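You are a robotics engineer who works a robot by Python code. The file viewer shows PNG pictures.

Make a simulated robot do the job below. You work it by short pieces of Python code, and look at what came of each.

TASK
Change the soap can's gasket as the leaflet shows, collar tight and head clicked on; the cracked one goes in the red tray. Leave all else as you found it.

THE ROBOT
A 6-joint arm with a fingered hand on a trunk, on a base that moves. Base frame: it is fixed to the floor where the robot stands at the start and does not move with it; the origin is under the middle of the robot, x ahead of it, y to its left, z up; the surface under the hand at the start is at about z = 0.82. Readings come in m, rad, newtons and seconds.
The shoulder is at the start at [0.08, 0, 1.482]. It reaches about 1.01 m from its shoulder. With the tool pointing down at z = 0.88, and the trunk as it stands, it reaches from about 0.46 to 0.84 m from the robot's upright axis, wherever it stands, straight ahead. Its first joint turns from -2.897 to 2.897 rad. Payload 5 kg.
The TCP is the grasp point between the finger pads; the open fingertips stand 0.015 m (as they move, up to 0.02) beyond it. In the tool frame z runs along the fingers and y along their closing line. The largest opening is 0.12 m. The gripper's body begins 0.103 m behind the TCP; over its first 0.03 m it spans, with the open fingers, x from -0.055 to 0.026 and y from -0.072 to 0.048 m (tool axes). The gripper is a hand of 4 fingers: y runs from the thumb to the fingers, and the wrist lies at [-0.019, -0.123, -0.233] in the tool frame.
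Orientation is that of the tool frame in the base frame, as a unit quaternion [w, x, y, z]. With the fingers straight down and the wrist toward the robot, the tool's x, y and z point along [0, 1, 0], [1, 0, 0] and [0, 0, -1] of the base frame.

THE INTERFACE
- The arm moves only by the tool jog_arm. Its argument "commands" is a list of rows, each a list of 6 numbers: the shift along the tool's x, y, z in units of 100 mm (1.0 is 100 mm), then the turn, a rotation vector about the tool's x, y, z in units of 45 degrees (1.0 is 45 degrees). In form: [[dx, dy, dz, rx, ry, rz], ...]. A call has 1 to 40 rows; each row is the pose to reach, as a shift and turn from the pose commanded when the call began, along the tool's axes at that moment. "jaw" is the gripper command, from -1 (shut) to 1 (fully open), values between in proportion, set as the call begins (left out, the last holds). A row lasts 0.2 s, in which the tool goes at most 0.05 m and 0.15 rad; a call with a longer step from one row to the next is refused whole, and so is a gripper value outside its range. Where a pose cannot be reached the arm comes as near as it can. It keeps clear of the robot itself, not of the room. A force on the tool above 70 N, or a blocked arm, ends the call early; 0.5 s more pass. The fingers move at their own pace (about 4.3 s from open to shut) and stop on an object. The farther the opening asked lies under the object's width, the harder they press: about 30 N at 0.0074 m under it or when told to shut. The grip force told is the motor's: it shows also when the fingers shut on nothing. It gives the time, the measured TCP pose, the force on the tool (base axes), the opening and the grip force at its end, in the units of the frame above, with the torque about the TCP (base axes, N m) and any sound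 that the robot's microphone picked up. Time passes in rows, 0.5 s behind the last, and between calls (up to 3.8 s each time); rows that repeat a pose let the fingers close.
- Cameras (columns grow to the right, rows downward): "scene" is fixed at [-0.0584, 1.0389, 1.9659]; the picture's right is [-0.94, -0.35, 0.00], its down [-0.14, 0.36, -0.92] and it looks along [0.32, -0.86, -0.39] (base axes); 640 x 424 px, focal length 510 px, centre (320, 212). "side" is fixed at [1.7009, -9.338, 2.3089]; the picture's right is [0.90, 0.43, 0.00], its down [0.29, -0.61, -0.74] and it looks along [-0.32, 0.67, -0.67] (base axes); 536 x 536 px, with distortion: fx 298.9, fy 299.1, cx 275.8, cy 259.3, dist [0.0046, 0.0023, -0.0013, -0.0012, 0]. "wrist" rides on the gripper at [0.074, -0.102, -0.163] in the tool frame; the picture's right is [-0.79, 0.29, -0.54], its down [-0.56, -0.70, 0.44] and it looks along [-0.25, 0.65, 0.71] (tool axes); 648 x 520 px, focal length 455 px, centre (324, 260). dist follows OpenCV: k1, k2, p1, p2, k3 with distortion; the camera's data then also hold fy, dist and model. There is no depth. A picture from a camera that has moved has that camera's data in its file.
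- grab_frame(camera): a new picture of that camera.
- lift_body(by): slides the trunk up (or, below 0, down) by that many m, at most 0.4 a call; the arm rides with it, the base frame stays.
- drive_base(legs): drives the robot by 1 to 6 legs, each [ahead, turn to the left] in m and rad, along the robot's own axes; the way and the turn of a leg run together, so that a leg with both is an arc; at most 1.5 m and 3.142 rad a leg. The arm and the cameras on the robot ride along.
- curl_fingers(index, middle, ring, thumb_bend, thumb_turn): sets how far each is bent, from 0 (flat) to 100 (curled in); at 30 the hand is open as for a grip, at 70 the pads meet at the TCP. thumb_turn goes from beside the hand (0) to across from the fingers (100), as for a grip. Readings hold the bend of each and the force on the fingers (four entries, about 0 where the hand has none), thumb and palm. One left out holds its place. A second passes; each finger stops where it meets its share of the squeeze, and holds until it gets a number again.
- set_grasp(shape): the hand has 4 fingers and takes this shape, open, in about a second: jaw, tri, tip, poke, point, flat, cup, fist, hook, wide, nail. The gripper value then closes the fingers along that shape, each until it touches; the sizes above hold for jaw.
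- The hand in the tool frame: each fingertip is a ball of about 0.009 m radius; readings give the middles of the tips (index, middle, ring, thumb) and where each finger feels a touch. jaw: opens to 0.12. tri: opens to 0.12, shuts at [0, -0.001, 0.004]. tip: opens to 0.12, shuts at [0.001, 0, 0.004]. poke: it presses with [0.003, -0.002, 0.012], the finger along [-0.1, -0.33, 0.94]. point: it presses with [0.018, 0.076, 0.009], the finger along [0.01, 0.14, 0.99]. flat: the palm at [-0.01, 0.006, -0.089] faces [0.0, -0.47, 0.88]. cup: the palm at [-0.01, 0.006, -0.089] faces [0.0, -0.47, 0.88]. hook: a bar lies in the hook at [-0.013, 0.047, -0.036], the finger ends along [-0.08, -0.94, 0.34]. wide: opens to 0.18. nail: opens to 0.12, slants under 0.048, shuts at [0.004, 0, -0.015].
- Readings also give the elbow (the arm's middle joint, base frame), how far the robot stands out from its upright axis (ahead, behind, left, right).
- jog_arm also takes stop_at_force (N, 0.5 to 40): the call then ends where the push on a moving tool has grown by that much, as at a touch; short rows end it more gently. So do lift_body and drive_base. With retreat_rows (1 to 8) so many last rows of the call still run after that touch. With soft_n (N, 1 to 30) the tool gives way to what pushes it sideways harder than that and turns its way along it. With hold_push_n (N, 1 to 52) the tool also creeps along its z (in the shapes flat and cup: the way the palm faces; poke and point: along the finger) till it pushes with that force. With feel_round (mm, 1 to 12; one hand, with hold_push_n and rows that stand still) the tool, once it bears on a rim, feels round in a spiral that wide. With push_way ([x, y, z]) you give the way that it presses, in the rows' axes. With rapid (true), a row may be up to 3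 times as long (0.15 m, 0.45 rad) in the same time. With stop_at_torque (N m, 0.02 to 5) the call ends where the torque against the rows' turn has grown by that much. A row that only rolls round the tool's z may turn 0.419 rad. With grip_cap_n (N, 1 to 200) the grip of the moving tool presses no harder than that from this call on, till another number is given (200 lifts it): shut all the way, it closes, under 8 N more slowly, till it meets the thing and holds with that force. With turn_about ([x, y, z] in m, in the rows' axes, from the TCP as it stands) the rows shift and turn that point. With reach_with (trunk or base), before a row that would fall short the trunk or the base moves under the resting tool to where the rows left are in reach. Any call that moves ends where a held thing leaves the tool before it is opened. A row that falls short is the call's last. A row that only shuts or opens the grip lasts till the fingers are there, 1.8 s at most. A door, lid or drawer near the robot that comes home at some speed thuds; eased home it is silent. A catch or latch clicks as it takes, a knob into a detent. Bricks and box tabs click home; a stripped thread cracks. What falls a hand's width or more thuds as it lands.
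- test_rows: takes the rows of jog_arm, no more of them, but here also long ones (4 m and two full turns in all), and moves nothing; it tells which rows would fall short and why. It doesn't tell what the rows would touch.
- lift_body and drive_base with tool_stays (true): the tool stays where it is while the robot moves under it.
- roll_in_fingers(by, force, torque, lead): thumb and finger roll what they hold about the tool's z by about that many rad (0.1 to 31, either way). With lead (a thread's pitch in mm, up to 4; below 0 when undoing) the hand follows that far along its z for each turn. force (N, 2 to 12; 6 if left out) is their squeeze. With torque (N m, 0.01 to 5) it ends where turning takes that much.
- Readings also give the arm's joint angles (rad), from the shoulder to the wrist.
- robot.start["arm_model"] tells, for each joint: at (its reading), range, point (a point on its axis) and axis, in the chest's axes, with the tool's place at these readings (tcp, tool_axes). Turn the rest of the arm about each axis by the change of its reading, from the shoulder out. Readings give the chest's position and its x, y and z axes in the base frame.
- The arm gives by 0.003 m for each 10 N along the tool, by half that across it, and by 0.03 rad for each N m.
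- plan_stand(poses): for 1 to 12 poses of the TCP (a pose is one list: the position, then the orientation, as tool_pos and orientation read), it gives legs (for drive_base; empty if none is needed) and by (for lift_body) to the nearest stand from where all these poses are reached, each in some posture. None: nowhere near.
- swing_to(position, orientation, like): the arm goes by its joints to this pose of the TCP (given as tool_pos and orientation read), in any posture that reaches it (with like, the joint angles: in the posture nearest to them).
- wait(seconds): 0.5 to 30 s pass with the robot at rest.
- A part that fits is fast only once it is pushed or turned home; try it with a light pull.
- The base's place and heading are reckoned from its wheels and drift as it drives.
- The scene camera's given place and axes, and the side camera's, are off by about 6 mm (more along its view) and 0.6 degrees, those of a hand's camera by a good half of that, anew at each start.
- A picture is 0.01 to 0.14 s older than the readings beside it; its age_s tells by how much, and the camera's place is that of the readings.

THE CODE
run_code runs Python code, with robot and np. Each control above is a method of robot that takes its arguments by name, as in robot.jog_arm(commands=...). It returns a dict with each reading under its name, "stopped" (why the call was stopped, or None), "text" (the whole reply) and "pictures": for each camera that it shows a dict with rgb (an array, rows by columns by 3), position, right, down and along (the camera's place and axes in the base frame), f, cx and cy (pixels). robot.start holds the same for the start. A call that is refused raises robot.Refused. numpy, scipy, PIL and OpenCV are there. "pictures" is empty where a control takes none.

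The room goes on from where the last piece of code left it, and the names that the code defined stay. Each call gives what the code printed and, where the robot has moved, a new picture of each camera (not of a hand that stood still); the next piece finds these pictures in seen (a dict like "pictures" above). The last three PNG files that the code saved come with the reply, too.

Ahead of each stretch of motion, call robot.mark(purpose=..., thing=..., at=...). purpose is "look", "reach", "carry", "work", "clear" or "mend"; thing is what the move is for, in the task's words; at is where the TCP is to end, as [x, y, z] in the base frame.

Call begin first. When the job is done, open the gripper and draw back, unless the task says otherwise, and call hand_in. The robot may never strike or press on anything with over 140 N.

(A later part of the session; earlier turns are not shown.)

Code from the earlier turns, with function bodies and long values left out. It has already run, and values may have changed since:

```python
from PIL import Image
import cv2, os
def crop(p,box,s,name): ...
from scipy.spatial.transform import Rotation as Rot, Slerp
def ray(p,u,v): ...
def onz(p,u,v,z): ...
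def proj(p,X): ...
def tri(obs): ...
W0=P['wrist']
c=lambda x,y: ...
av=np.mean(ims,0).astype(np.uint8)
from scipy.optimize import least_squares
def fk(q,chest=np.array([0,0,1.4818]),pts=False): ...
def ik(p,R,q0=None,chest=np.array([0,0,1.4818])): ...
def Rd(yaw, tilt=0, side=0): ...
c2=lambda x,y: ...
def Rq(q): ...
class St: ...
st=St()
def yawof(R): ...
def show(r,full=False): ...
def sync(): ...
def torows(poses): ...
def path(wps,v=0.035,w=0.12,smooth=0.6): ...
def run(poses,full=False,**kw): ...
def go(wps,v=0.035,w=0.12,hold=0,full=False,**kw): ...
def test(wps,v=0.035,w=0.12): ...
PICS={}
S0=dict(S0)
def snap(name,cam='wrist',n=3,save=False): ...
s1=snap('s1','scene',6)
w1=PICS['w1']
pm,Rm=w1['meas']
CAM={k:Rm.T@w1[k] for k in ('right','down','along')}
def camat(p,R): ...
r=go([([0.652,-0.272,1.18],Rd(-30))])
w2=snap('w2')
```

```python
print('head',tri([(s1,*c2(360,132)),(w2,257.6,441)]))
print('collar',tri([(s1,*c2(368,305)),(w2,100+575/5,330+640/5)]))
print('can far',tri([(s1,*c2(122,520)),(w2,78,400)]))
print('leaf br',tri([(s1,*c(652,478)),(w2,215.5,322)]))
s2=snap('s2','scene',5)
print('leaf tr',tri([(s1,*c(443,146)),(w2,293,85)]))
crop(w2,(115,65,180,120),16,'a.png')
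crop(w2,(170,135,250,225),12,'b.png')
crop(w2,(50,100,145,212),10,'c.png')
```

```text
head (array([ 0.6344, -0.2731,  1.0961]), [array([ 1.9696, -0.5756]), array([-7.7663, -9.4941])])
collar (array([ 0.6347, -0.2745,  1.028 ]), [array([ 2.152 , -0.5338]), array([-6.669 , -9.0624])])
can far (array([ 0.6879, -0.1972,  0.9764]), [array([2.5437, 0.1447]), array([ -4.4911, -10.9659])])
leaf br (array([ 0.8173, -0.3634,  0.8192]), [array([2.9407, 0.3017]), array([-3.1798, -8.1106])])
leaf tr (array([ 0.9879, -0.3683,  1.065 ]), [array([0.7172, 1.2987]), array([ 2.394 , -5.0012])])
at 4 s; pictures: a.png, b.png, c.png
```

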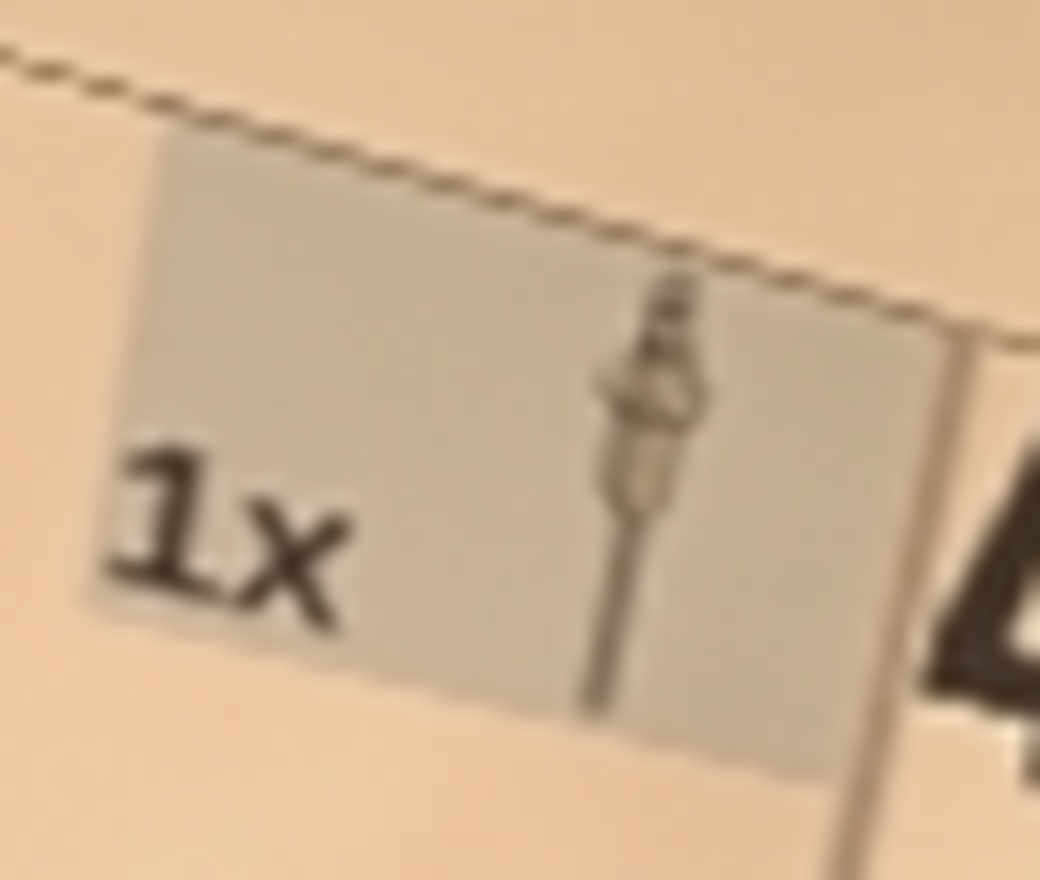

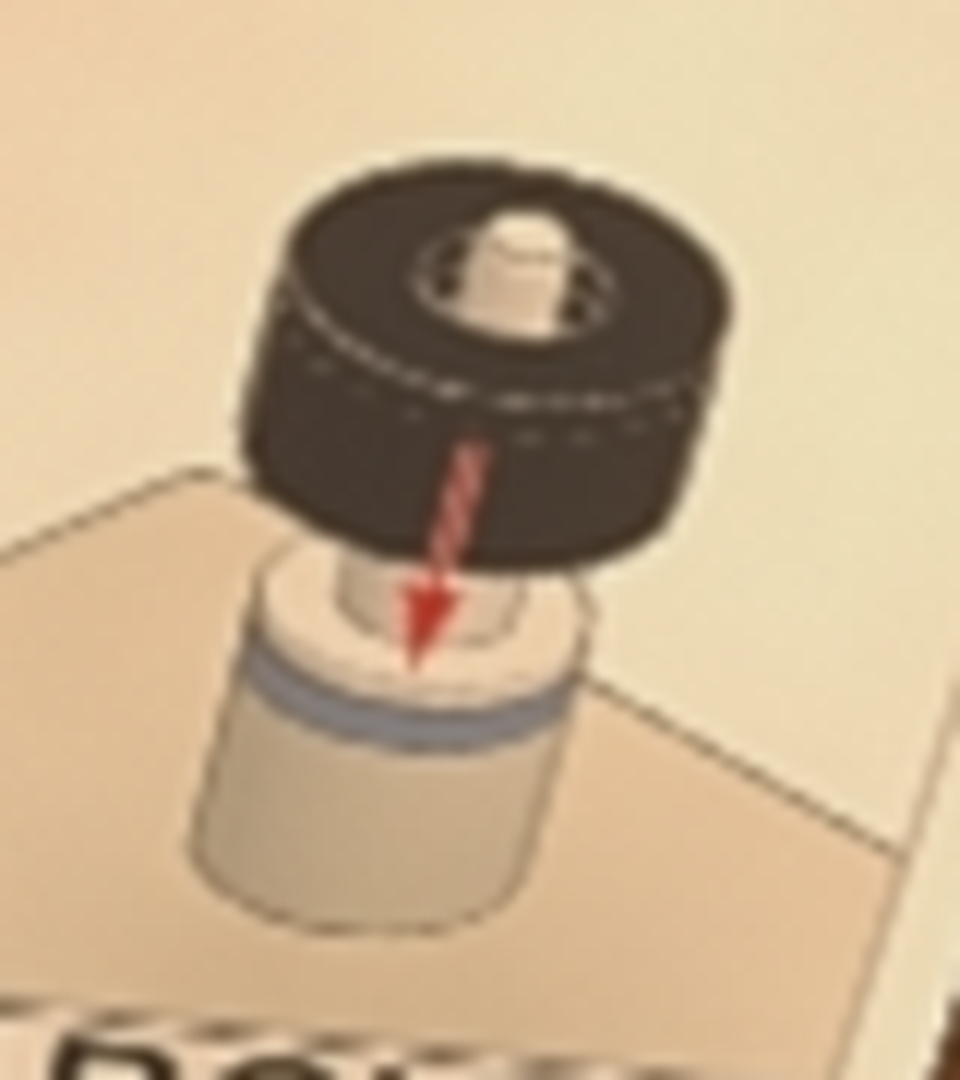

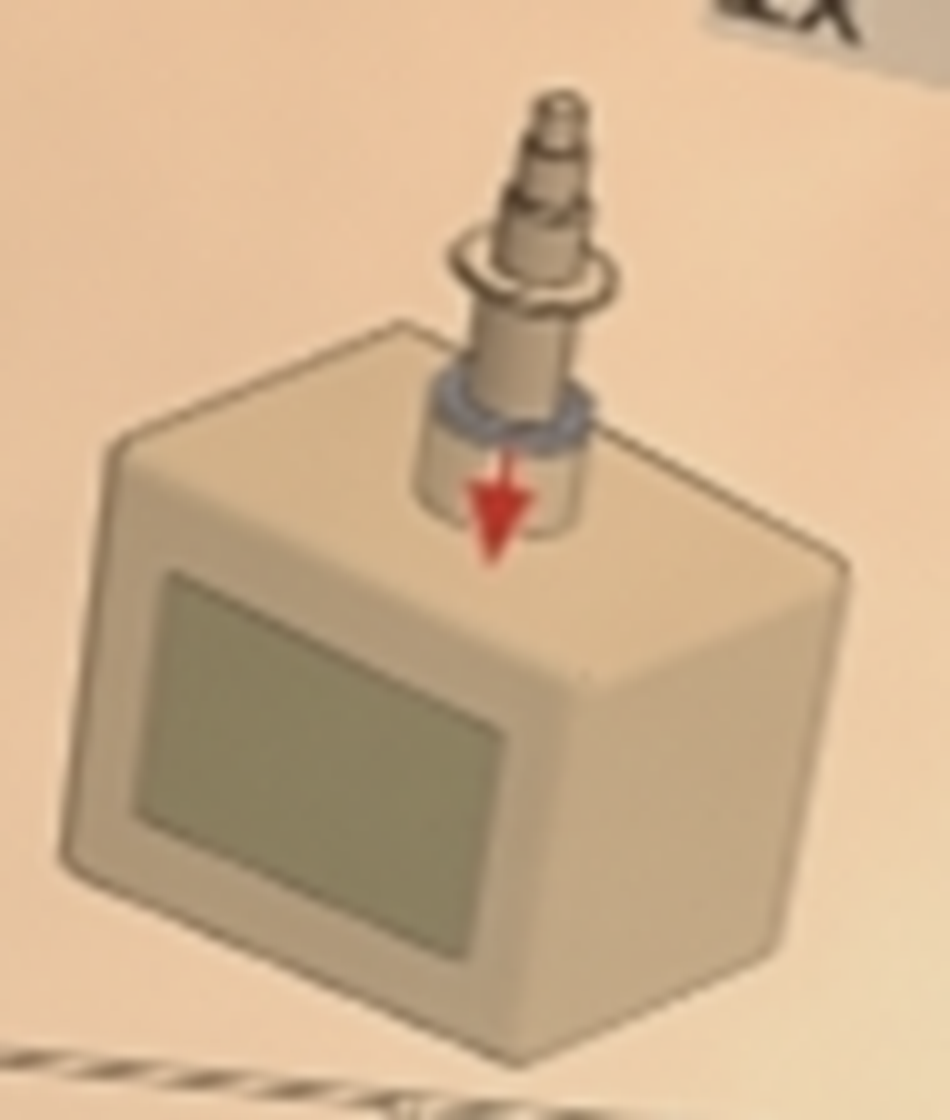

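```python
J=lambda w: float(np.clip(w/0.06-1,-1,1))
robot.mark(purpose='reach',thing="soap can's head",at=[0.632,-0.274,1.09])
r=go([([0.632,-0.274,1.135],Rd(-85))],jaw=J(0.065),hold=0)
w3=snap('w3'); s3=snap('s3','scene',5)
print(r['fingertips'])
crop(w3,(130,220,430,500),4,'a.png')
crop(s3,(210,220,310,340),9,'b.png')
```

```text
t 6.6 stopped None pos [0.6333, -0.2737, 1.1355] yaw -85.1 z [ 0.  0. -1.] F [0.1, 0.9, 0.5] M [0.01, 0.0, -0.04] open 0.0647 grip 0.1 [0.1, 0.0, 0.0, 0.0, 0.0, 0.0]
    joints allow a turn about the tool's z of : [0.349, -2.793]
   cmd err mm [1.3 0.3 0.5] deg [ 0.      0.     -0.0707]
[[0.0111, 0.0401, 0.0047], [-0.0104, 0.041, 0.0048], [-0.0326, -0.0082, -0.065], [0.0, -0.0431, 0.0039]]
at 7 s; pictures: scene, wrist, side, a.png, b.png
```

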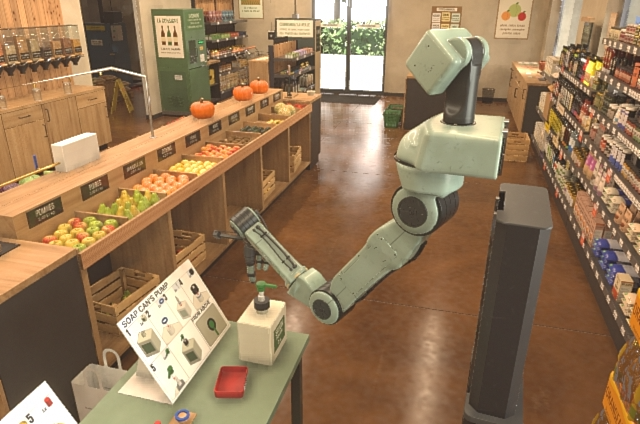

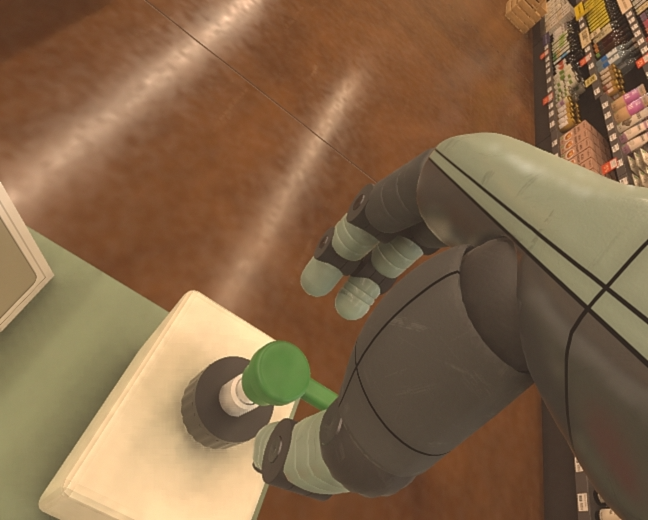

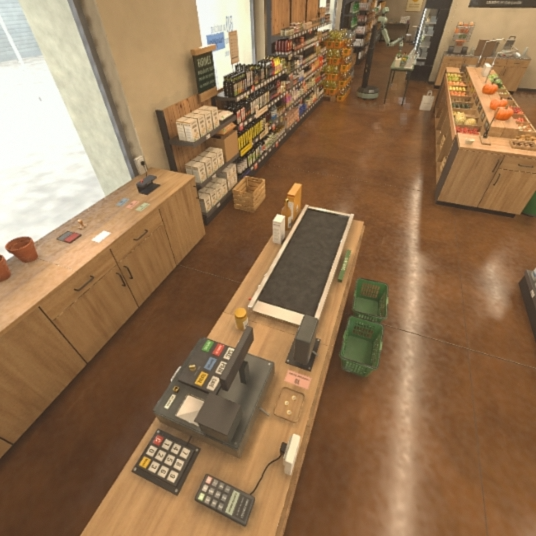

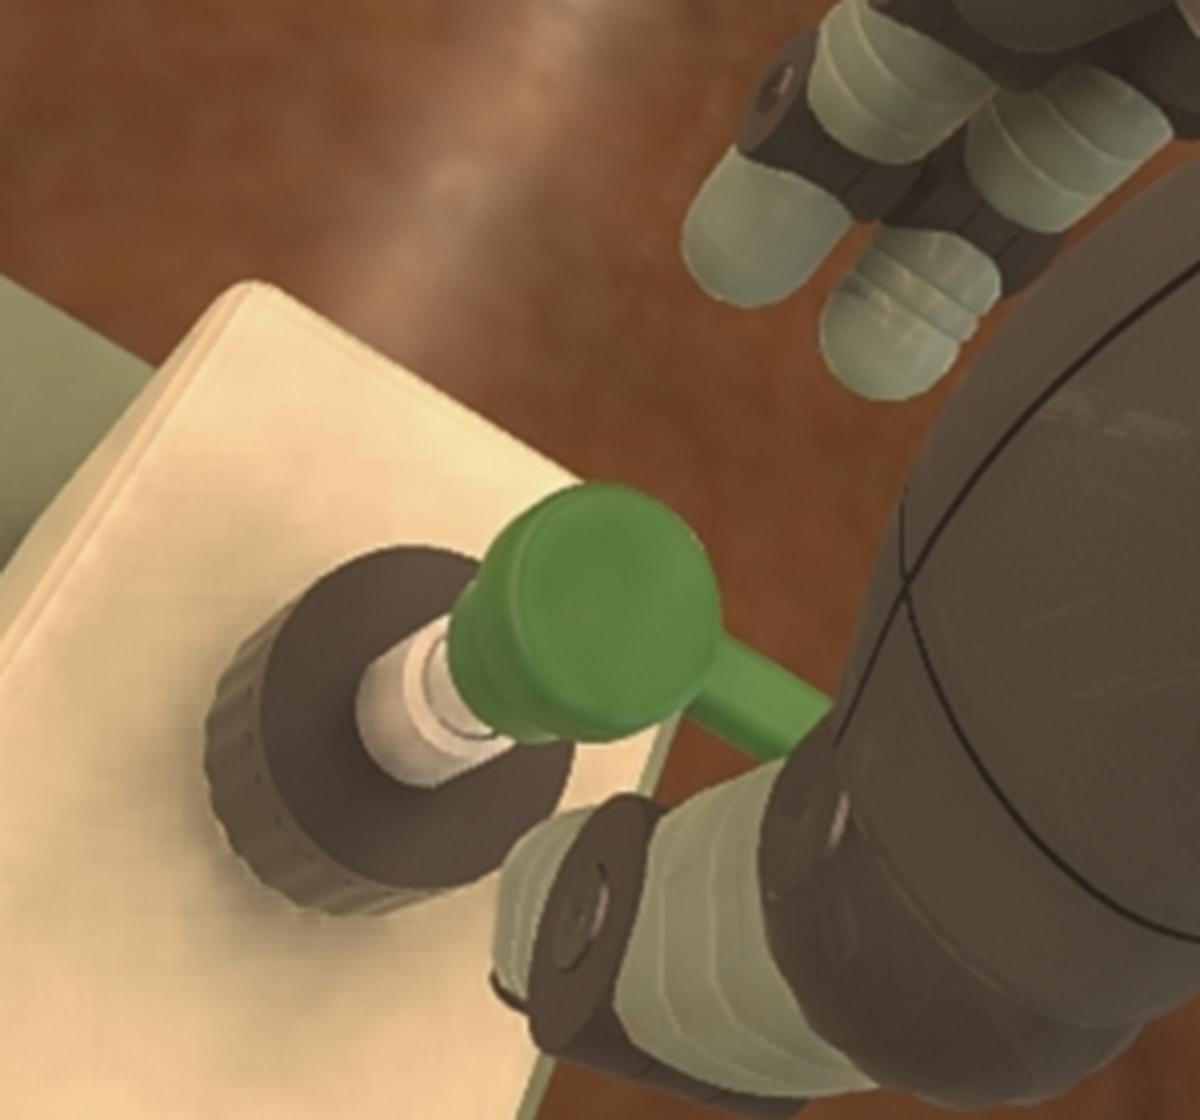

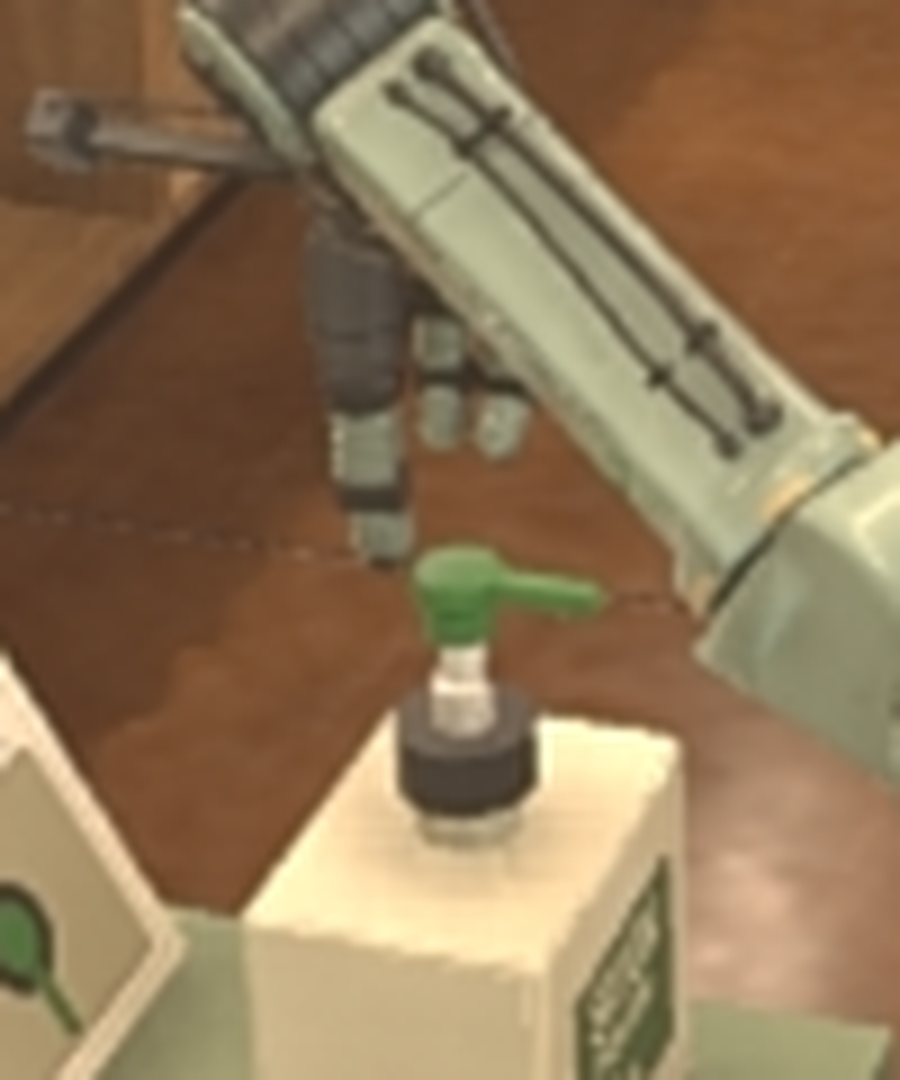

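```python
from scipy.ndimage import map_coordinates, gaussian_filter
# nominal hand-eye from mean of readings
def nominal():
    Rs=[];ts=[]
    for k,p in PICS.items():
        if k[0]=='w' and 'meas' in p:
            pm,Rm=p['meas'];Rs.append(Rm.T@np.array([p['right'],p['down'],p['along']]).T);ts.append(Rm.T@(p['position']-pm))
    print(np.array(ts))
    return Rot.from_matrix(Rs).mean().as_matrix(),np.mean(ts,0)
PICS['w0']['meas']=(np.array(robot.start['tool_pos']),Rq(robot.start['orientation'])); PICS['w0']['cmd']=(np.array([0.7078,-0.093,1.1312]),Rd(0)); PICS['w0']['tips']=np.array(robot.start['fingertips'])
for k in ('meas','cmd','tips'): PICS['s0'][k]=PICS['w0'][k]
RW0,TW0=nominal()
for k,p in PICS.items():
    if k[0]=='w': 
        pc,Rc=p['cmd']; print(k,Rc.T@(p['position']-pc),np.degrees(Rot.from_matrix(RW0.T@Rc.T@np.array([p['right'],p['down'],p['along']]).T).as_rotvec()))
for k in ('w2','w3','s3','s1','s2'):
    p=PICS[k];pm,Rm=p['meas'];print(k,proj(p,pm+p['tips']@Rm.T).round(1).tolist())
print('obs w3 index',130+748/4,220+240/4,'middle',130+888/4,220+333/4)
print('obs s3 index',210+441/9,220+428/9,'middle',210+497/9,220+435/9,'thumb',210+383/9,220+540/9)
print(tri([(w3,130+620/4,220+598/4),(w2,257.6,441)]))
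print(tri([(w3,130+418/4,220+716/4),(w2,215,458)]))
print(tri([(w3,54,276),(w2,215.5,322)]))
crop(w2,(300,190,420,300),8,'a.png'); crop(s2,(220,200,300,290),10,'b.png')
```

```text
[[ 0.074  -0.1001 -0.1637]
 [ 0.0723 -0.1016 -0.1632]
 [ 0.0745 -0.1008 -0.1637]
 [ 0.0734 -0.1029 -0.1625]]
w0 [ 0.0742 -0.1006 -0.1632] [ 0.0262  0.1178 -0.1135]
w1 [ 0.0728 -0.1007 -0.1628] [-0.0026  0.0817 -0.06  ]
w2 [ 0.074  -0.1016 -0.1614] [ 0.1515 -0.0206  0.0293]
w3 [ 0.0749 -0.103  -0.163 ] [-0.0468 -0.0136  0.0168]
w2 [[340.0, 245.0], [368.8, 266.0], [491.3, 371.9], [260.8, 530.1]]
w3 [[324.6, 277.3], [358.0, 299.0], [492.5, 364.1], [286.4, 447.9]]
s3 [[264.2, 267.3], [270.3, 268.0], [270.5, 257.0], [258.0, 279.6]]
s1 [[190.8, 273.5], [194.9, 271.0], [198.6, 265.9], [232.4, 280.0]]
s2 [[243.3, 254.6], [248.4, 253.1], [266.0, 240.2], [269.1, 268.6]]
obs w3 index 317.0 280.0 middle 352.0 303.25
obs s3 index 259.0 267.55555555555554 middle 265.22222222222223 268.3333333333333 thumb 252.55555555555554 280.0
(array([ 0.6303, -0.2824,  1.0866]), [array([-0.3538,  0.5456]), array([ 0.5617, -0.1928])])
(array([ 0.6296, -0.2828,  1.0176]), [array([-0.0216, -0.0874]), array([-0.0726, -0.008 ])])
(array([ 0.805 , -0.364 ,  0.8227]), [array([ 1.0838, -1.3885]), array([-1.3388,  0.1641])])
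at 7 s; pictures: a.png, b.png
```

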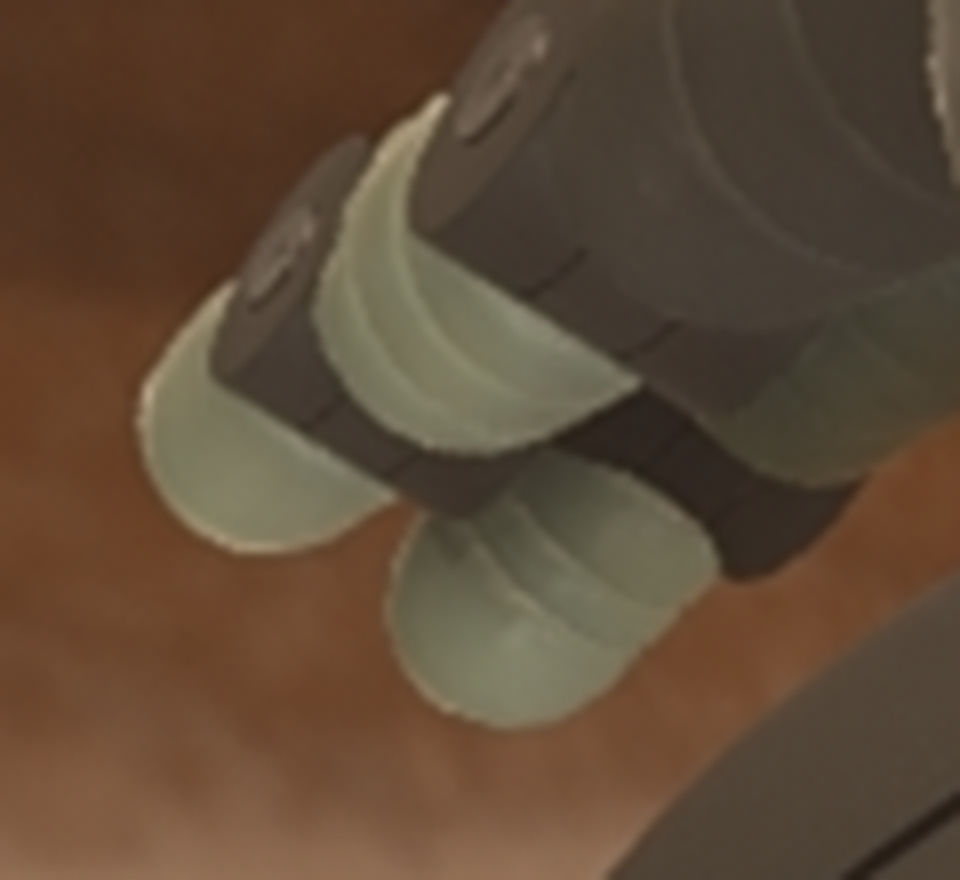

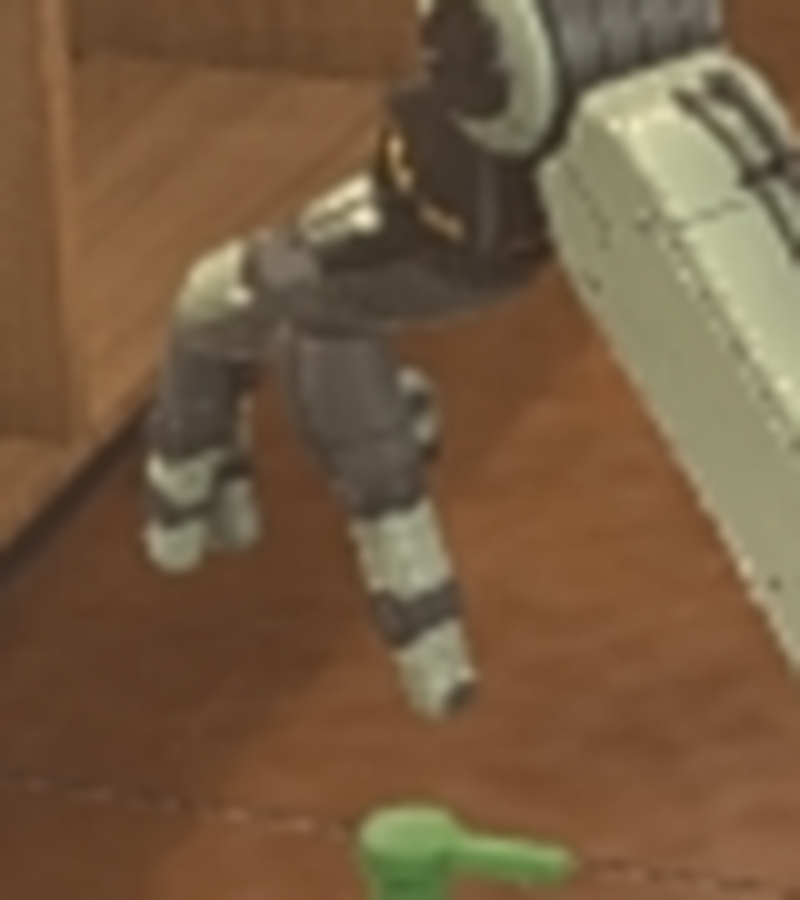

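```python
TW0=np.array([0.074,-0.1017,-0.163])
RS0=np.array([S0['right'],S0['down'],S0['along']]).T; RS0=Rot.from_matrix(RS0).as_matrix(); TS0=np.array(S0['position'])
CAL=dict(w=np.zeros(6),s=np.zeros(6),pose={})
def toolpose(k,d=None):
    p=PICS[k]; pc,Rc=p['cmd']; pm,Rm=p['meas']
    if 'tp' not in p:
        if np.linalg.norm(pc-pm)<0.003 and Rot.from_matrix(Rc.T@Rm).magnitude()<0.008:
            p['tp']=(0.6*pc+0.4*pm,Rot.from_matrix([Rc,Rm]).mean().as_matrix())
        else: p['tp']=(pm,Rm)
    pp,R=p['tp']
    if d is None: d=CAL['pose'].get(k[1:],np.zeros(6))
    return pp+d[:3],Rot.from_rotvec(d[3:]).as_matrix()@R
def cam(k,cw=None,cs=None,d=None):
    cw=CAL['w'] if cw is None else cw; cs=CAL['s'] if cs is None else cs
    if k[0]=='s':
        R=RS0@Rot.from_rotvec(cs[3:]).as_matrix(); t=TS0+RS0@cs[:3]
    else:
        pp,Rt=toolpose(k,d); R=Rt@RW0@Rot.from_rotvec(cw[3:]).as_matrix(); t=pp+Rt@(TW0+RW0@cw[:3])
    p=PICS[k]
    return dict(position=t,right=R[:,0],down=R[:,1],along=R[:,2],f=p['f'],cx=p['cx'],cy=p['cy'],rgb=p['rgb'])
# pixel coords: continuous, pixel (i) spans i..i+1
TIPS=[('w3',0,317,280,1.2),('w3',1,352,303.25,1.2),('w2',0,300+265/8,190+428/8,1.2),('w2',1,300+512/8,190+605/8,1.2),
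      ('s3',0,259,267.4,.5),('s3',1,265.2,268.3,.5),('s3',2+1,252.6,279.8,.6),('s2',0,237.4,254.6,.5),('s2',1,243.2,252.6,.7),('s2',3,264,268.8,.6),('s1',3,150+697/9,250+278/9,.6),('s0',3,100+642/5,230+360/5,.7)]
PTS={'head':[('s1',*c2(360,132),.5),('w2',257.6,441,1),('w3',285,369.5,1)],
 'collar':[('s1',*c2(368,305),.6),('w2',215,458,1),('w3',234.5,399,1)],
 'lbr':[('s1',230.6,324.9,.6),('w2',215.5,322,1),('w3',54,276,1)],
 'ltr':[('s1',*c(443,146),.6),('w2',293,85,1)],
 'lbl':[('s0',*c(362,870),.6),('w0',40.5,318.5,1),('w1',34,343,1)],
 'ltl':[('s0',*c(84,468),.6),('w0',198,26,1),('w1',168,96,1)]}
handmask=np.full((520,648),255,np.uint8)
cv2.fillPoly(handmask,[np.array([(210,520),(235,430),(300,380),(285,270),(340,180),(430,120),(520,120),(648,170),(648,520)])],0)
sift=cv2.SIFT_create(3000)
def matches(a,b,n=25):
    ka,da=sift.detectAndCompute(cv2.cvtColor(PICS[a]['rgb'],cv2.COLOR_RGB2GRAY),handmask)
    kb,db=sift.detectAndCompute(cv2.cvtColor(PICS[b]['rgb'],cv2.COLOR_RGB2GRAY),handmask)
    out=[];A,B=cam(a),cam(b)
    for m,m2 in cv2.BFMatcher().knnMatch(da,db,k=2):
        if m.distance<0.7*m2.distance:
            u=np.array(ka[m.queryIdx].pt)+.25;v=np.array(kb[m.trainIdx].pt)+.25
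            X,e=tri([(A,*u),(B,*v)])
            if np.abs(e).max()<3 and (X-A['position'])@A['along']>0.1 and np.linalg.norm(X-A['position'])<6: out.append((m.distance,u,v))
    out.sort(key=lambda x:x[0]);sel=[]
    for d_,u,v in out:
        if all(np.linalg.norm(u-s[0])>25 for s in sel): sel.append((u,v))
    for i,(u,v) in enumerate(sel[:n]): PTS[f'm{a}{b}_{i}']=[(a,*u,.6),(b,*v,.6)]
    print(a,b,len(out),len(sel))
matches('w0','w1',15);matches('w1','w2');matches('w0','w2',15)
def BA(verbose=True):
    names=list(PTS); keys=sorted({o[0] for v in PTS.values() for o in v}|{t[0] for t in TIPS}); ids=sorted({k[1:] for k in keys})
    X0=np.array([tri([(cam(o[0]),o[1],o[2]) for o in PTS[n]])[0] for n in names])
    x0=np.r_[CAL['w'],CAL['s'],np.zeros(6*len(ids)),X0.ravel()]
    def f(x):
        cw,cs=x[:6],x[6:12];D=dict(zip(ids,x[12:12+6*len(ids)].reshape(-1,6)));X=x[12+6*len(ids):].reshape(-1,3)
        C={k:cam(k,cw,cs,D[k[1:]]) for k in keys}
        res=[cw/[.003,.003,.004,.005,.005,.005],cs/[.005,.005,.009,.009,.009,.009]]+[D[i]/[.0005,.0005,.0005,.0012,.0012,.0012] for i in ids]
        for k,i,u,v,s in TIPS:
            pp,R=toolpose(k,D[k[1:]]);res.append((proj(C[k],pp+R@PICS[k]['tips'][i])-[u,v])/s)
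        for n,Xi in zip(names,X):
            for k,u,v,s in PTS[n]: res.append((proj(C[k],Xi)-[u,v])/s)
        return np.concatenate(res)
    s=least_squares(f,x0,loss='soft_l1',f_scale=1.5,x_scale='jac',max_nfev=30);x=s.x
    CAL['w'],CAL['s']=x[:6],x[6:12];CAL['pose']=dict(zip(ids,x[12:12+6*len(ids)].reshape(-1,6)))
    sd=np.sqrt(np.diag(np.linalg.pinv(s.jac.T@s.jac)))
    X=x[12+6*len(ids):].reshape(-1,3);sx=sd[12+6*len(ids):].reshape(-1,3)
    print('rms',np.sqrt(np.mean(s.fun**2)),'\nw',x[:6],sd[:6],'\ns',x[6:12],sd[6:12])
    print('tips res',s.fun[12+6*len(ids):12+6*len(ids)+2*len(TIPS)].round(1))
    for n,a,b in zip(names,X,sx):
        if n[0]!='m': print(n,a,b)
    return dict(zip(names,X))
X=BA()
```

```text
w0 w1 175 53
w1 w2 4 3
w0 w2 0 0
rms 0.5305150832227185 
w [ 0.0036  0.0002 -0.0006  0.0036 -0.0009 -0.0018] [0.001  0.001  0.0019 0.0041 0.0037 0.0029] 
s [-0.0002 -0.0007  0.0026  0.0007  0.0094 -0.0075] [0.0044 0.0045 0.0076 0.0027 0.0027 0.0042]
tips res [ 0.2  1.  -1.1 -0.3  1.2 -0.1 -0.5 -0.9  0.1  0.5 -0.   0.3  0.2  0.4  1.1 -0.5 -0.1  0.4 -0.5 -0.3 -0.5 -1.1 -0.1 -0.4]
head [ 0.6284 -0.2846  1.0905] [0.0007 0.0011 0.0019]
collar [ 0.6278 -0.2849  1.0225] [0.0008 0.0012 0.0024]
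lbr [ 0.803  -0.3654  0.8272] [0.0021 0.0027 0.0047]
ltr [ 0.9549 -0.3533  1.0838] [0.0053 0.004  0.0044]
lbl [0.7717 0.0514 0.8212] [0.0019 0.0014 0.0038]
ltl [0.9208 0.0654 1.083 ] [0.0028 0.0015 0.0026]
at 7 s; pictures: none, as the robot has not moved
```

```python
def circ(cx,cy,z,r,n=90):
    a=np.linspace(0,2*np.pi,n);return np.c_[cx+r*np.cos(a),cy+r*np.sin(a),np.full(n,z)]
def over(k,box,s,curves,name,gam=1.0,dots=True):
    C=cam(k);im=Image.fromarray(PICS[k]['rgb']).crop(box);im=np.array(im.resize((int(im.width*s),int(im.height*s)),Image.BICUBIC))
    im=(255*(im/255.)**gam).astype(np.uint8)
    cols=[(255,0,0),(0,255,255),(255,255,0),(255,0,255),(0,0,255),(255,255,255),(0,0,0),(255,128,0)]
    for i,cv in enumerate(curves):
        uv=(proj(C,np.atleast_2d(cv))-box[:2])*s
        for q in uv: cv2.circle(im,(int(q[0]),int(q[1])),1 if len(uv)>8 else 4,cols[i%8],-1)
    Image.fromarray(im).save(name)
AX=np.array([0.6282,-0.2847])
cs=[circ(*AX,1.0895,.0165),circ(*AX,1.079,.017),circ(*AX,1.062,.0125),circ(*AX,1.0225,.026),circ(*AX,0.995,.026),circ(*AX,1.0225,.011),circ(*AX,1.042,.011)]
over('w3',(170,325,340,460),7,cs,'a.png',0.8); over('w2',(155,395,300,510),7,cs,'b.png',0.8); over('s3',(240,270,290,325),18,cs,'c.png',0.8)
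C=cam('w3')
print('spout',[onz(C,130+x/4,220+y/4,z) for x,y,z in [(725,632,1.088),(832,700,1.088),(683,712,1.079),(765,762,1.079)]])
print('can edge',[onz(cam('w2'),100+x/5,330+y/5,0.975) for x,y in [(0,330),(800,247),(872,290),(903,490)]])
```

```text
spout [array([ 0.6118, -0.2917,  1.088 ]), array([ 0.5928, -0.2932,  1.088 ]), array([ 0.609, -0.283,  1.079]), array([ 0.5946, -0.2842,  1.079 ])]
can edge [array([ 0.6816, -0.2177,  0.975 ]), array([ 0.6933, -0.3475,  0.975 ]), array([ 0.6855, -0.3612,  0.975 ]), array([ 0.6509, -0.3637,  0.975 ])]
at 7 s; pictures: a.png, b.png, c.png
```

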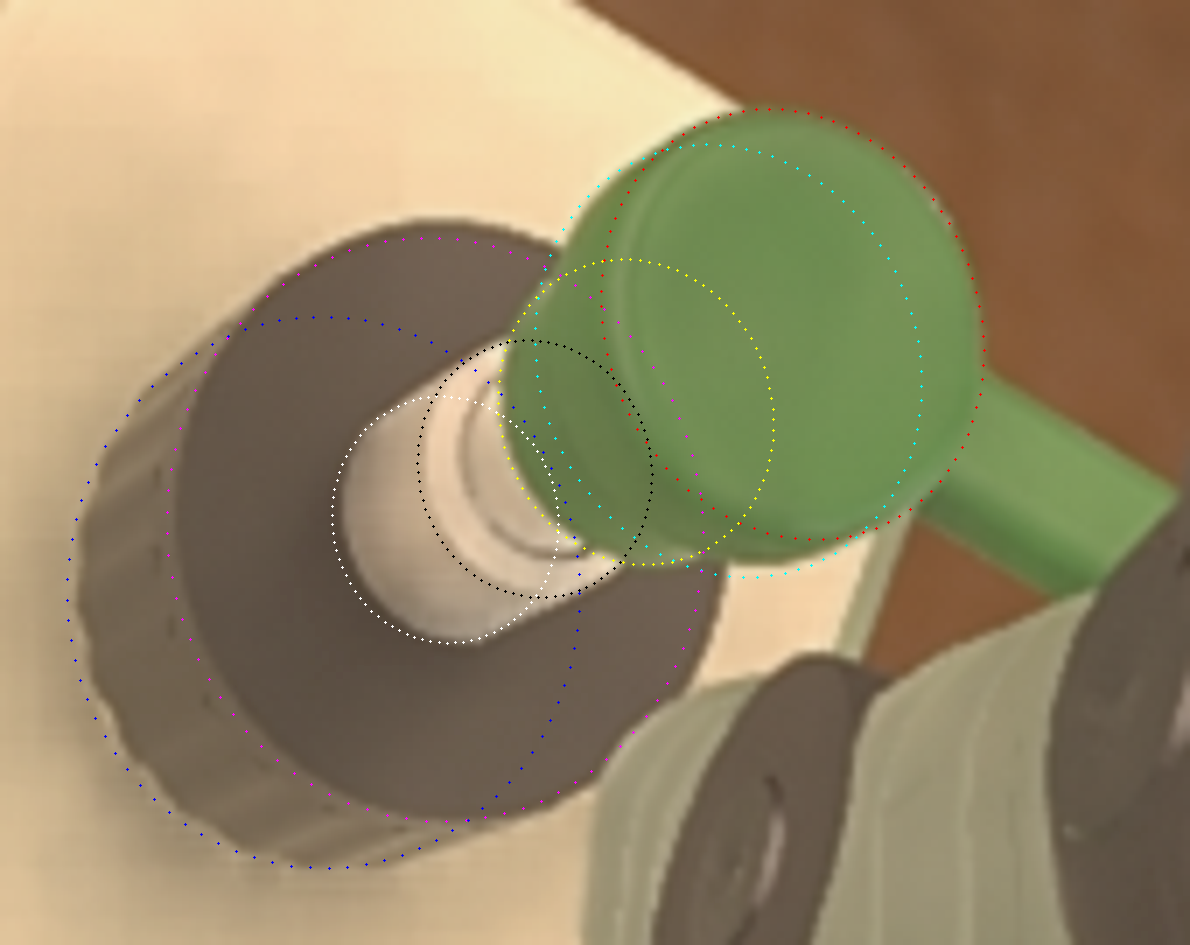

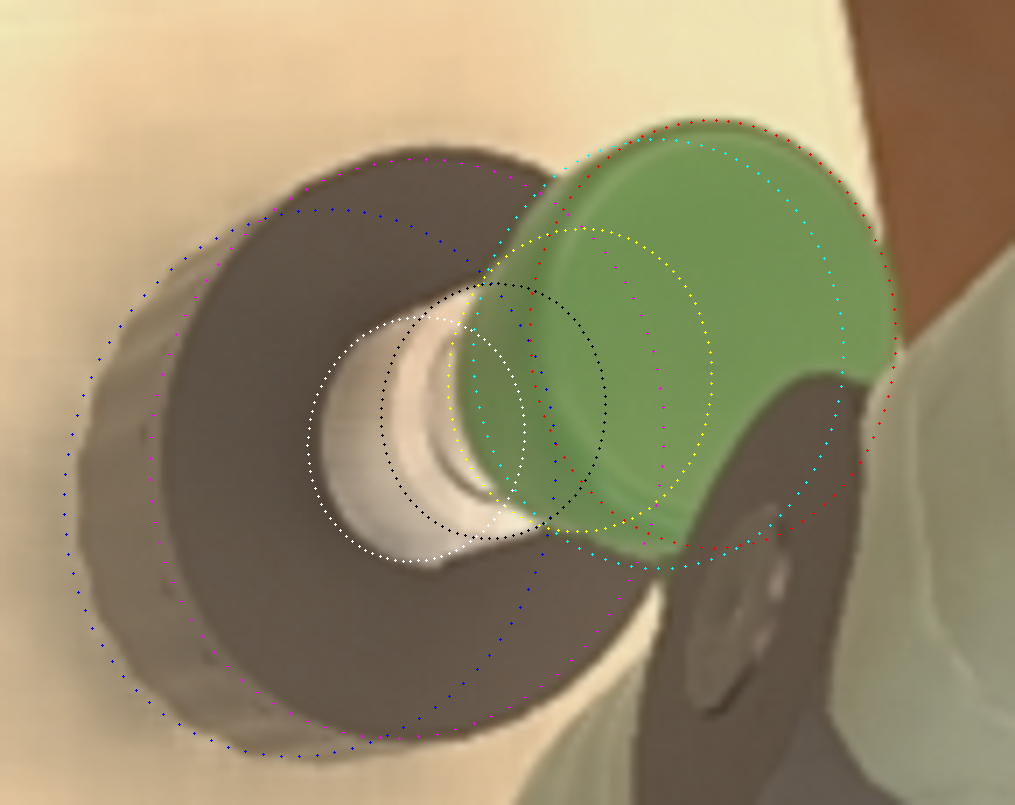

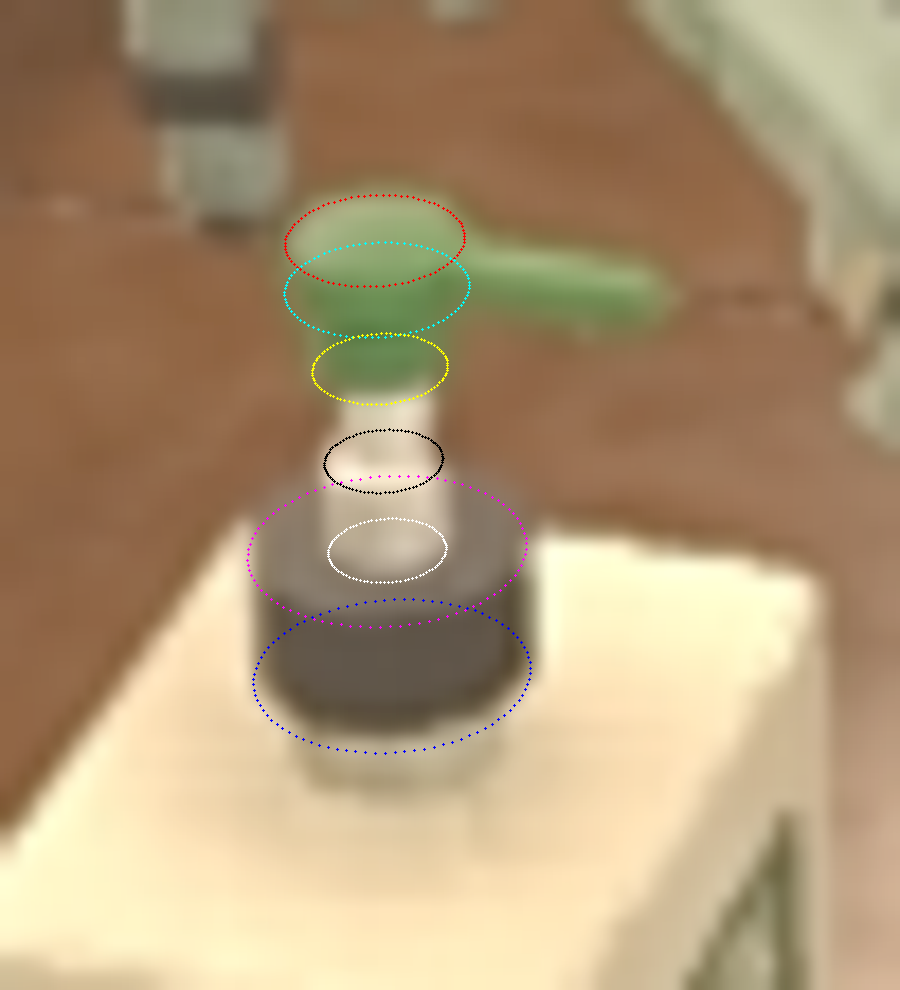

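```python
robot.mark(purpose='reach',thing="soap can's head",at=[0.628,-0.2847,1.087])
r=go([([0.628,-0.2847,1.11],Rd(-85)),([0.628,-0.2847,1.087],Rd(-85))],v=0.015,jaw=J(0.046))
w4=snap('w4')
r=run([(st.p,st.R)]*4,jaw=-1,grip_cap_n=25,full=True)
w5=snap('w5'); s5=snap('s5','scene')
cs=[circ(*AX,1.0895,.016),circ(*AX,1.079,.016),circ(*AX,1.064,.0125),circ(*AX,1.0245,.026)]
over('w4',(190,270,400,450),5,cs,'a.png',0.8);over('w5',(190,270,400,450),5,cs,'b.png',0.8)
```

```text
t 8.1 stopped None pos [0.6297, -0.2858, 1.0885] yaw -85.0 z [-0.0001  0.002  -1.    ] F [-0.7, -1.0, 0.3] M [0.03, 0.0, 0.02] open 0.0462 grip 0.1 [0.1, 0.0, 0.0, 0.1, 0.0, 0.0]
    joints allow a turn about the tool's z of : [0.698, -3.142]
   cmd err mm [ 1.7 -1.1  1.5] deg [0.1145 0.005  0.0438]
time: 10.8
tool_pos: [0.6297, -0.2853, 1.0887]
orientation: [0.0, 0.999, 0.044, 0.0]
ft_force: [1.1, 0.0, 1.2]
mean force: [0.08, 0.0, 0.25]
moment: [-0.02, 0.01, 0.01]
opening: 0.0234
finger_force: 22.0
shape: tri
bend: [64.0, 64.0, 100.0, 59.0, 100.0]
finger forces: [9.5, 8.3, 0.0, 0.0, 18.3, 0.1]
fingertips: [[0.0114, 0.0178, 0.0052], [-0.0121, 0.0181, 0.0051], [-0.0323, -0.0059, -0.0772], [-0.0003, -0.0248, 0.003]]
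touch: [[0.0088, 0.0126, 0.0051], [-0.0095, 0.0112, 0.0052], -, [0.0, -0.0185, 0.0047]]
joint angles: [0.309, 0.473, 0.0, 1.539, -0.593, -1.7, 1.0]
elbow: [0.2883, -0.0689, 1.2111]
joints allow a turn about the tool's z of: [0.698, -3.142]
trunk travel left (down, up): [-0.836, 0.004]
robot x, y, heading: [-0.0006, -0.0011, -0.002]
stands out: [0.708, 0.296, 0.338, 0.354]
chest position: [-0.0, -0.0008, 1.5565]
chest axes: [[1.0, 0.0, 0.0], [0.0, 1.0, 0.0], [0.0, 0.0, 1.0]]
   cmd err mm [ 1.7 -0.6  1.7] deg [0.     0.     0.0438]
at 11 s; pictures: scene, wrist, side, a.png, b.png
```

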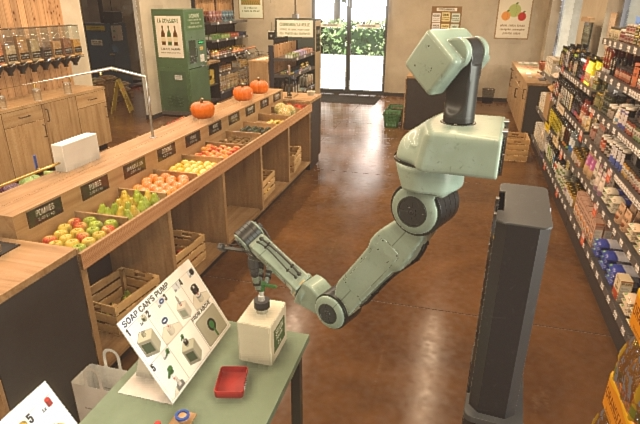

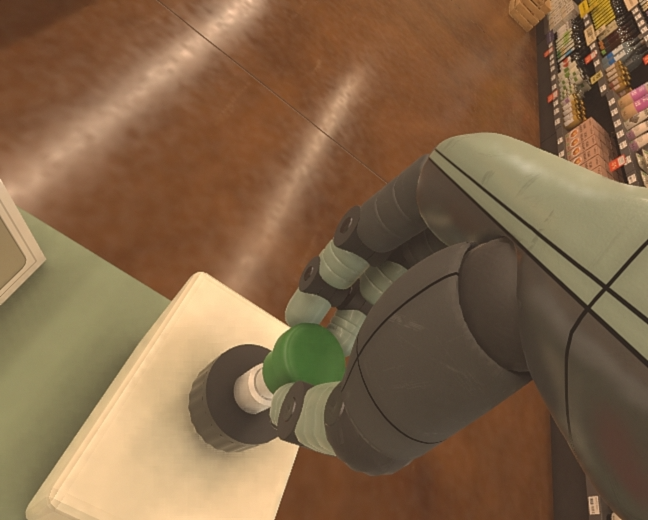

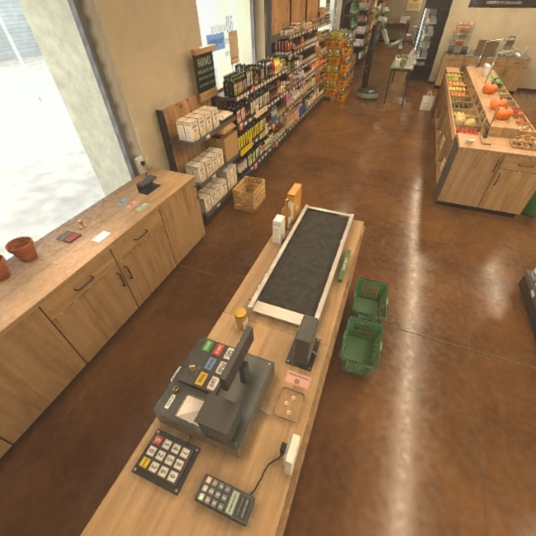

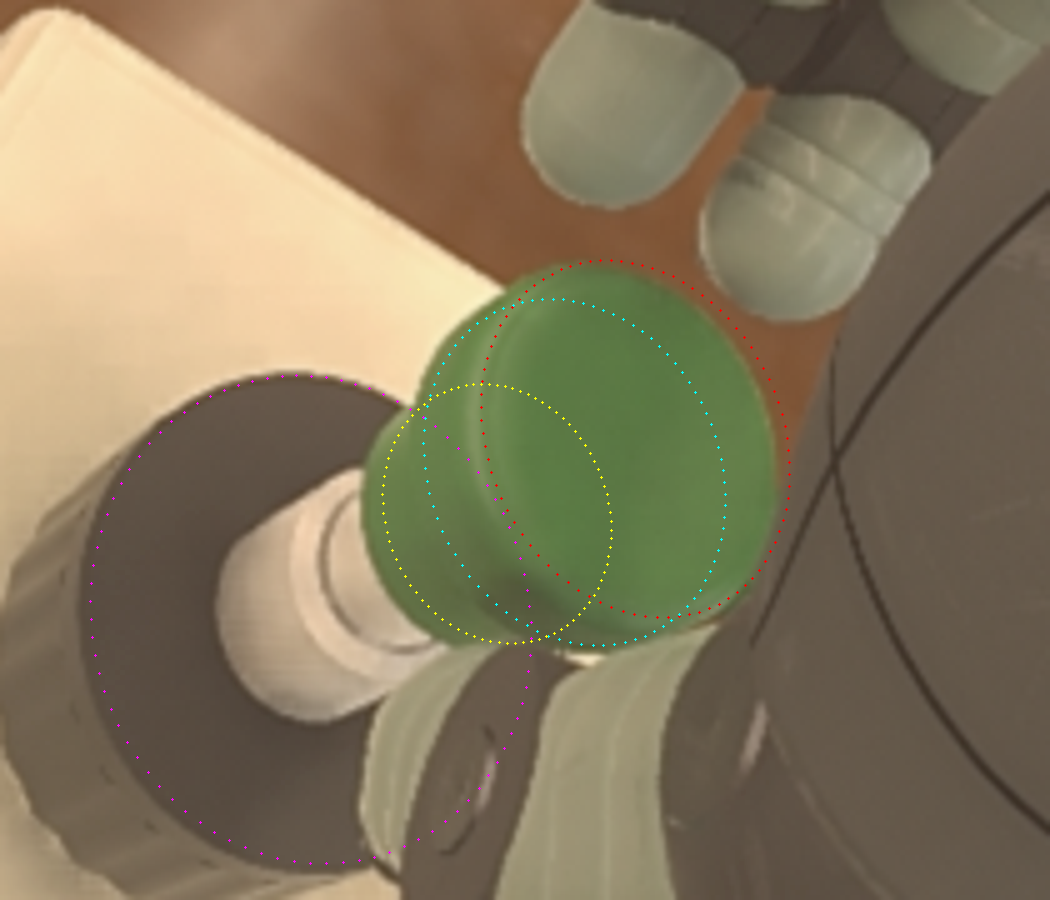

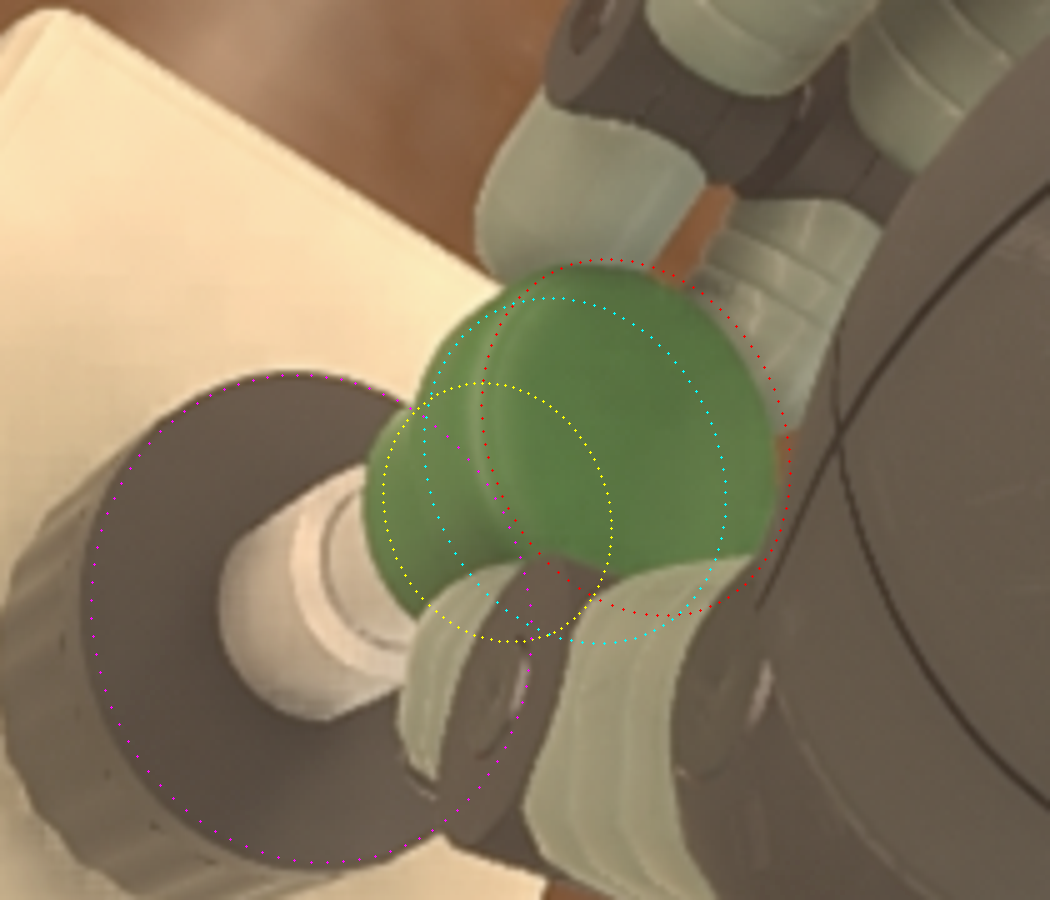

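```python
def blend(a=0.35):
    pm,Rm=np.array(st.r['tool_pos']),Rq(st.r['orientation'])
    st.p=st.p+a*(pm-st.p); st.R=Rot.from_rotvec(a*Rot.from_matrix(Rm@st.R.T).as_rotvec()).as_matrix()@st.R
st.p=st.p+[0.0012,-0.0005,0.0012]
HEAD_GRIP=dict(p=st.p.copy(),R=st.R.copy(),r=st.r)
robot.mark(purpose='work',thing="soap can's head",at=list(st.p+[0,0,0.03]))
p0=st.p.copy()
r=run([(p0+[0,0,dz],st.R) for dz in (.001,.0025,.004,.0055,.007,.0085,.010)],stop_at_force=25,full=True)
w6=snap('w6'); s6=snap('s6','scene')
over('w6',(170,270,400,470),5,cs,'a.png',0.8)
```

```text
time: 13.0
tool_pos: [0.6296, -0.2852, 1.0973]
orientation: [0.0, 0.999, 0.044, 0.0]
ft_force: [-0.6, -1.4, 1.6]
moment: [-0.06, 0.01, 0.01]
opening: 0.0218
finger_force: 25.0
shape: tri
bend: [64.0, 64.0, 100.0, 59.0, 100.0]
finger forces: [11.6, 11.2, 0.0, 0.0, 21.4, 0.1]
fingertips: [[0.0114, 0.0178, 0.0052], [-0.0121, 0.0181, 0.0051], [-0.033, -0.005, -0.0774], [-0.0003, -0.0248, 0.003]]
touch: [[0.0091, 0.013, 0.0063], [-0.0084, 0.0116, 0.0054], -, [0.0008, -0.0175, 0.0044]]
joint angles: [0.307, 0.482, 0.0, 1.553, -0.597, -1.721, 0.988]
elbow: [0.2943, -0.0677, 1.2124]
joints allow a turn about the tool's z of: [0.698, -3.142]
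trunk travel left (down, up): [-0.836, 0.004]
robot x, y, heading: [-0.0006, -0.0011, -0.002]
stands out: [0.709, 0.296, 0.338, 0.353]
chest position: [-0.0002, -0.001, 1.5566]
chest axes: [[1.0, -0.0001, 0.0002], [0.0001, 1.0, 0.0002], [-0.0002, -0.0002, 1.0]]
heard: pop
   cmd err mm [ 0.4  0.  -0.9] deg [0.     0.     0.0438]
at 13 s; pictures: scene, wrist, side, a.png
```

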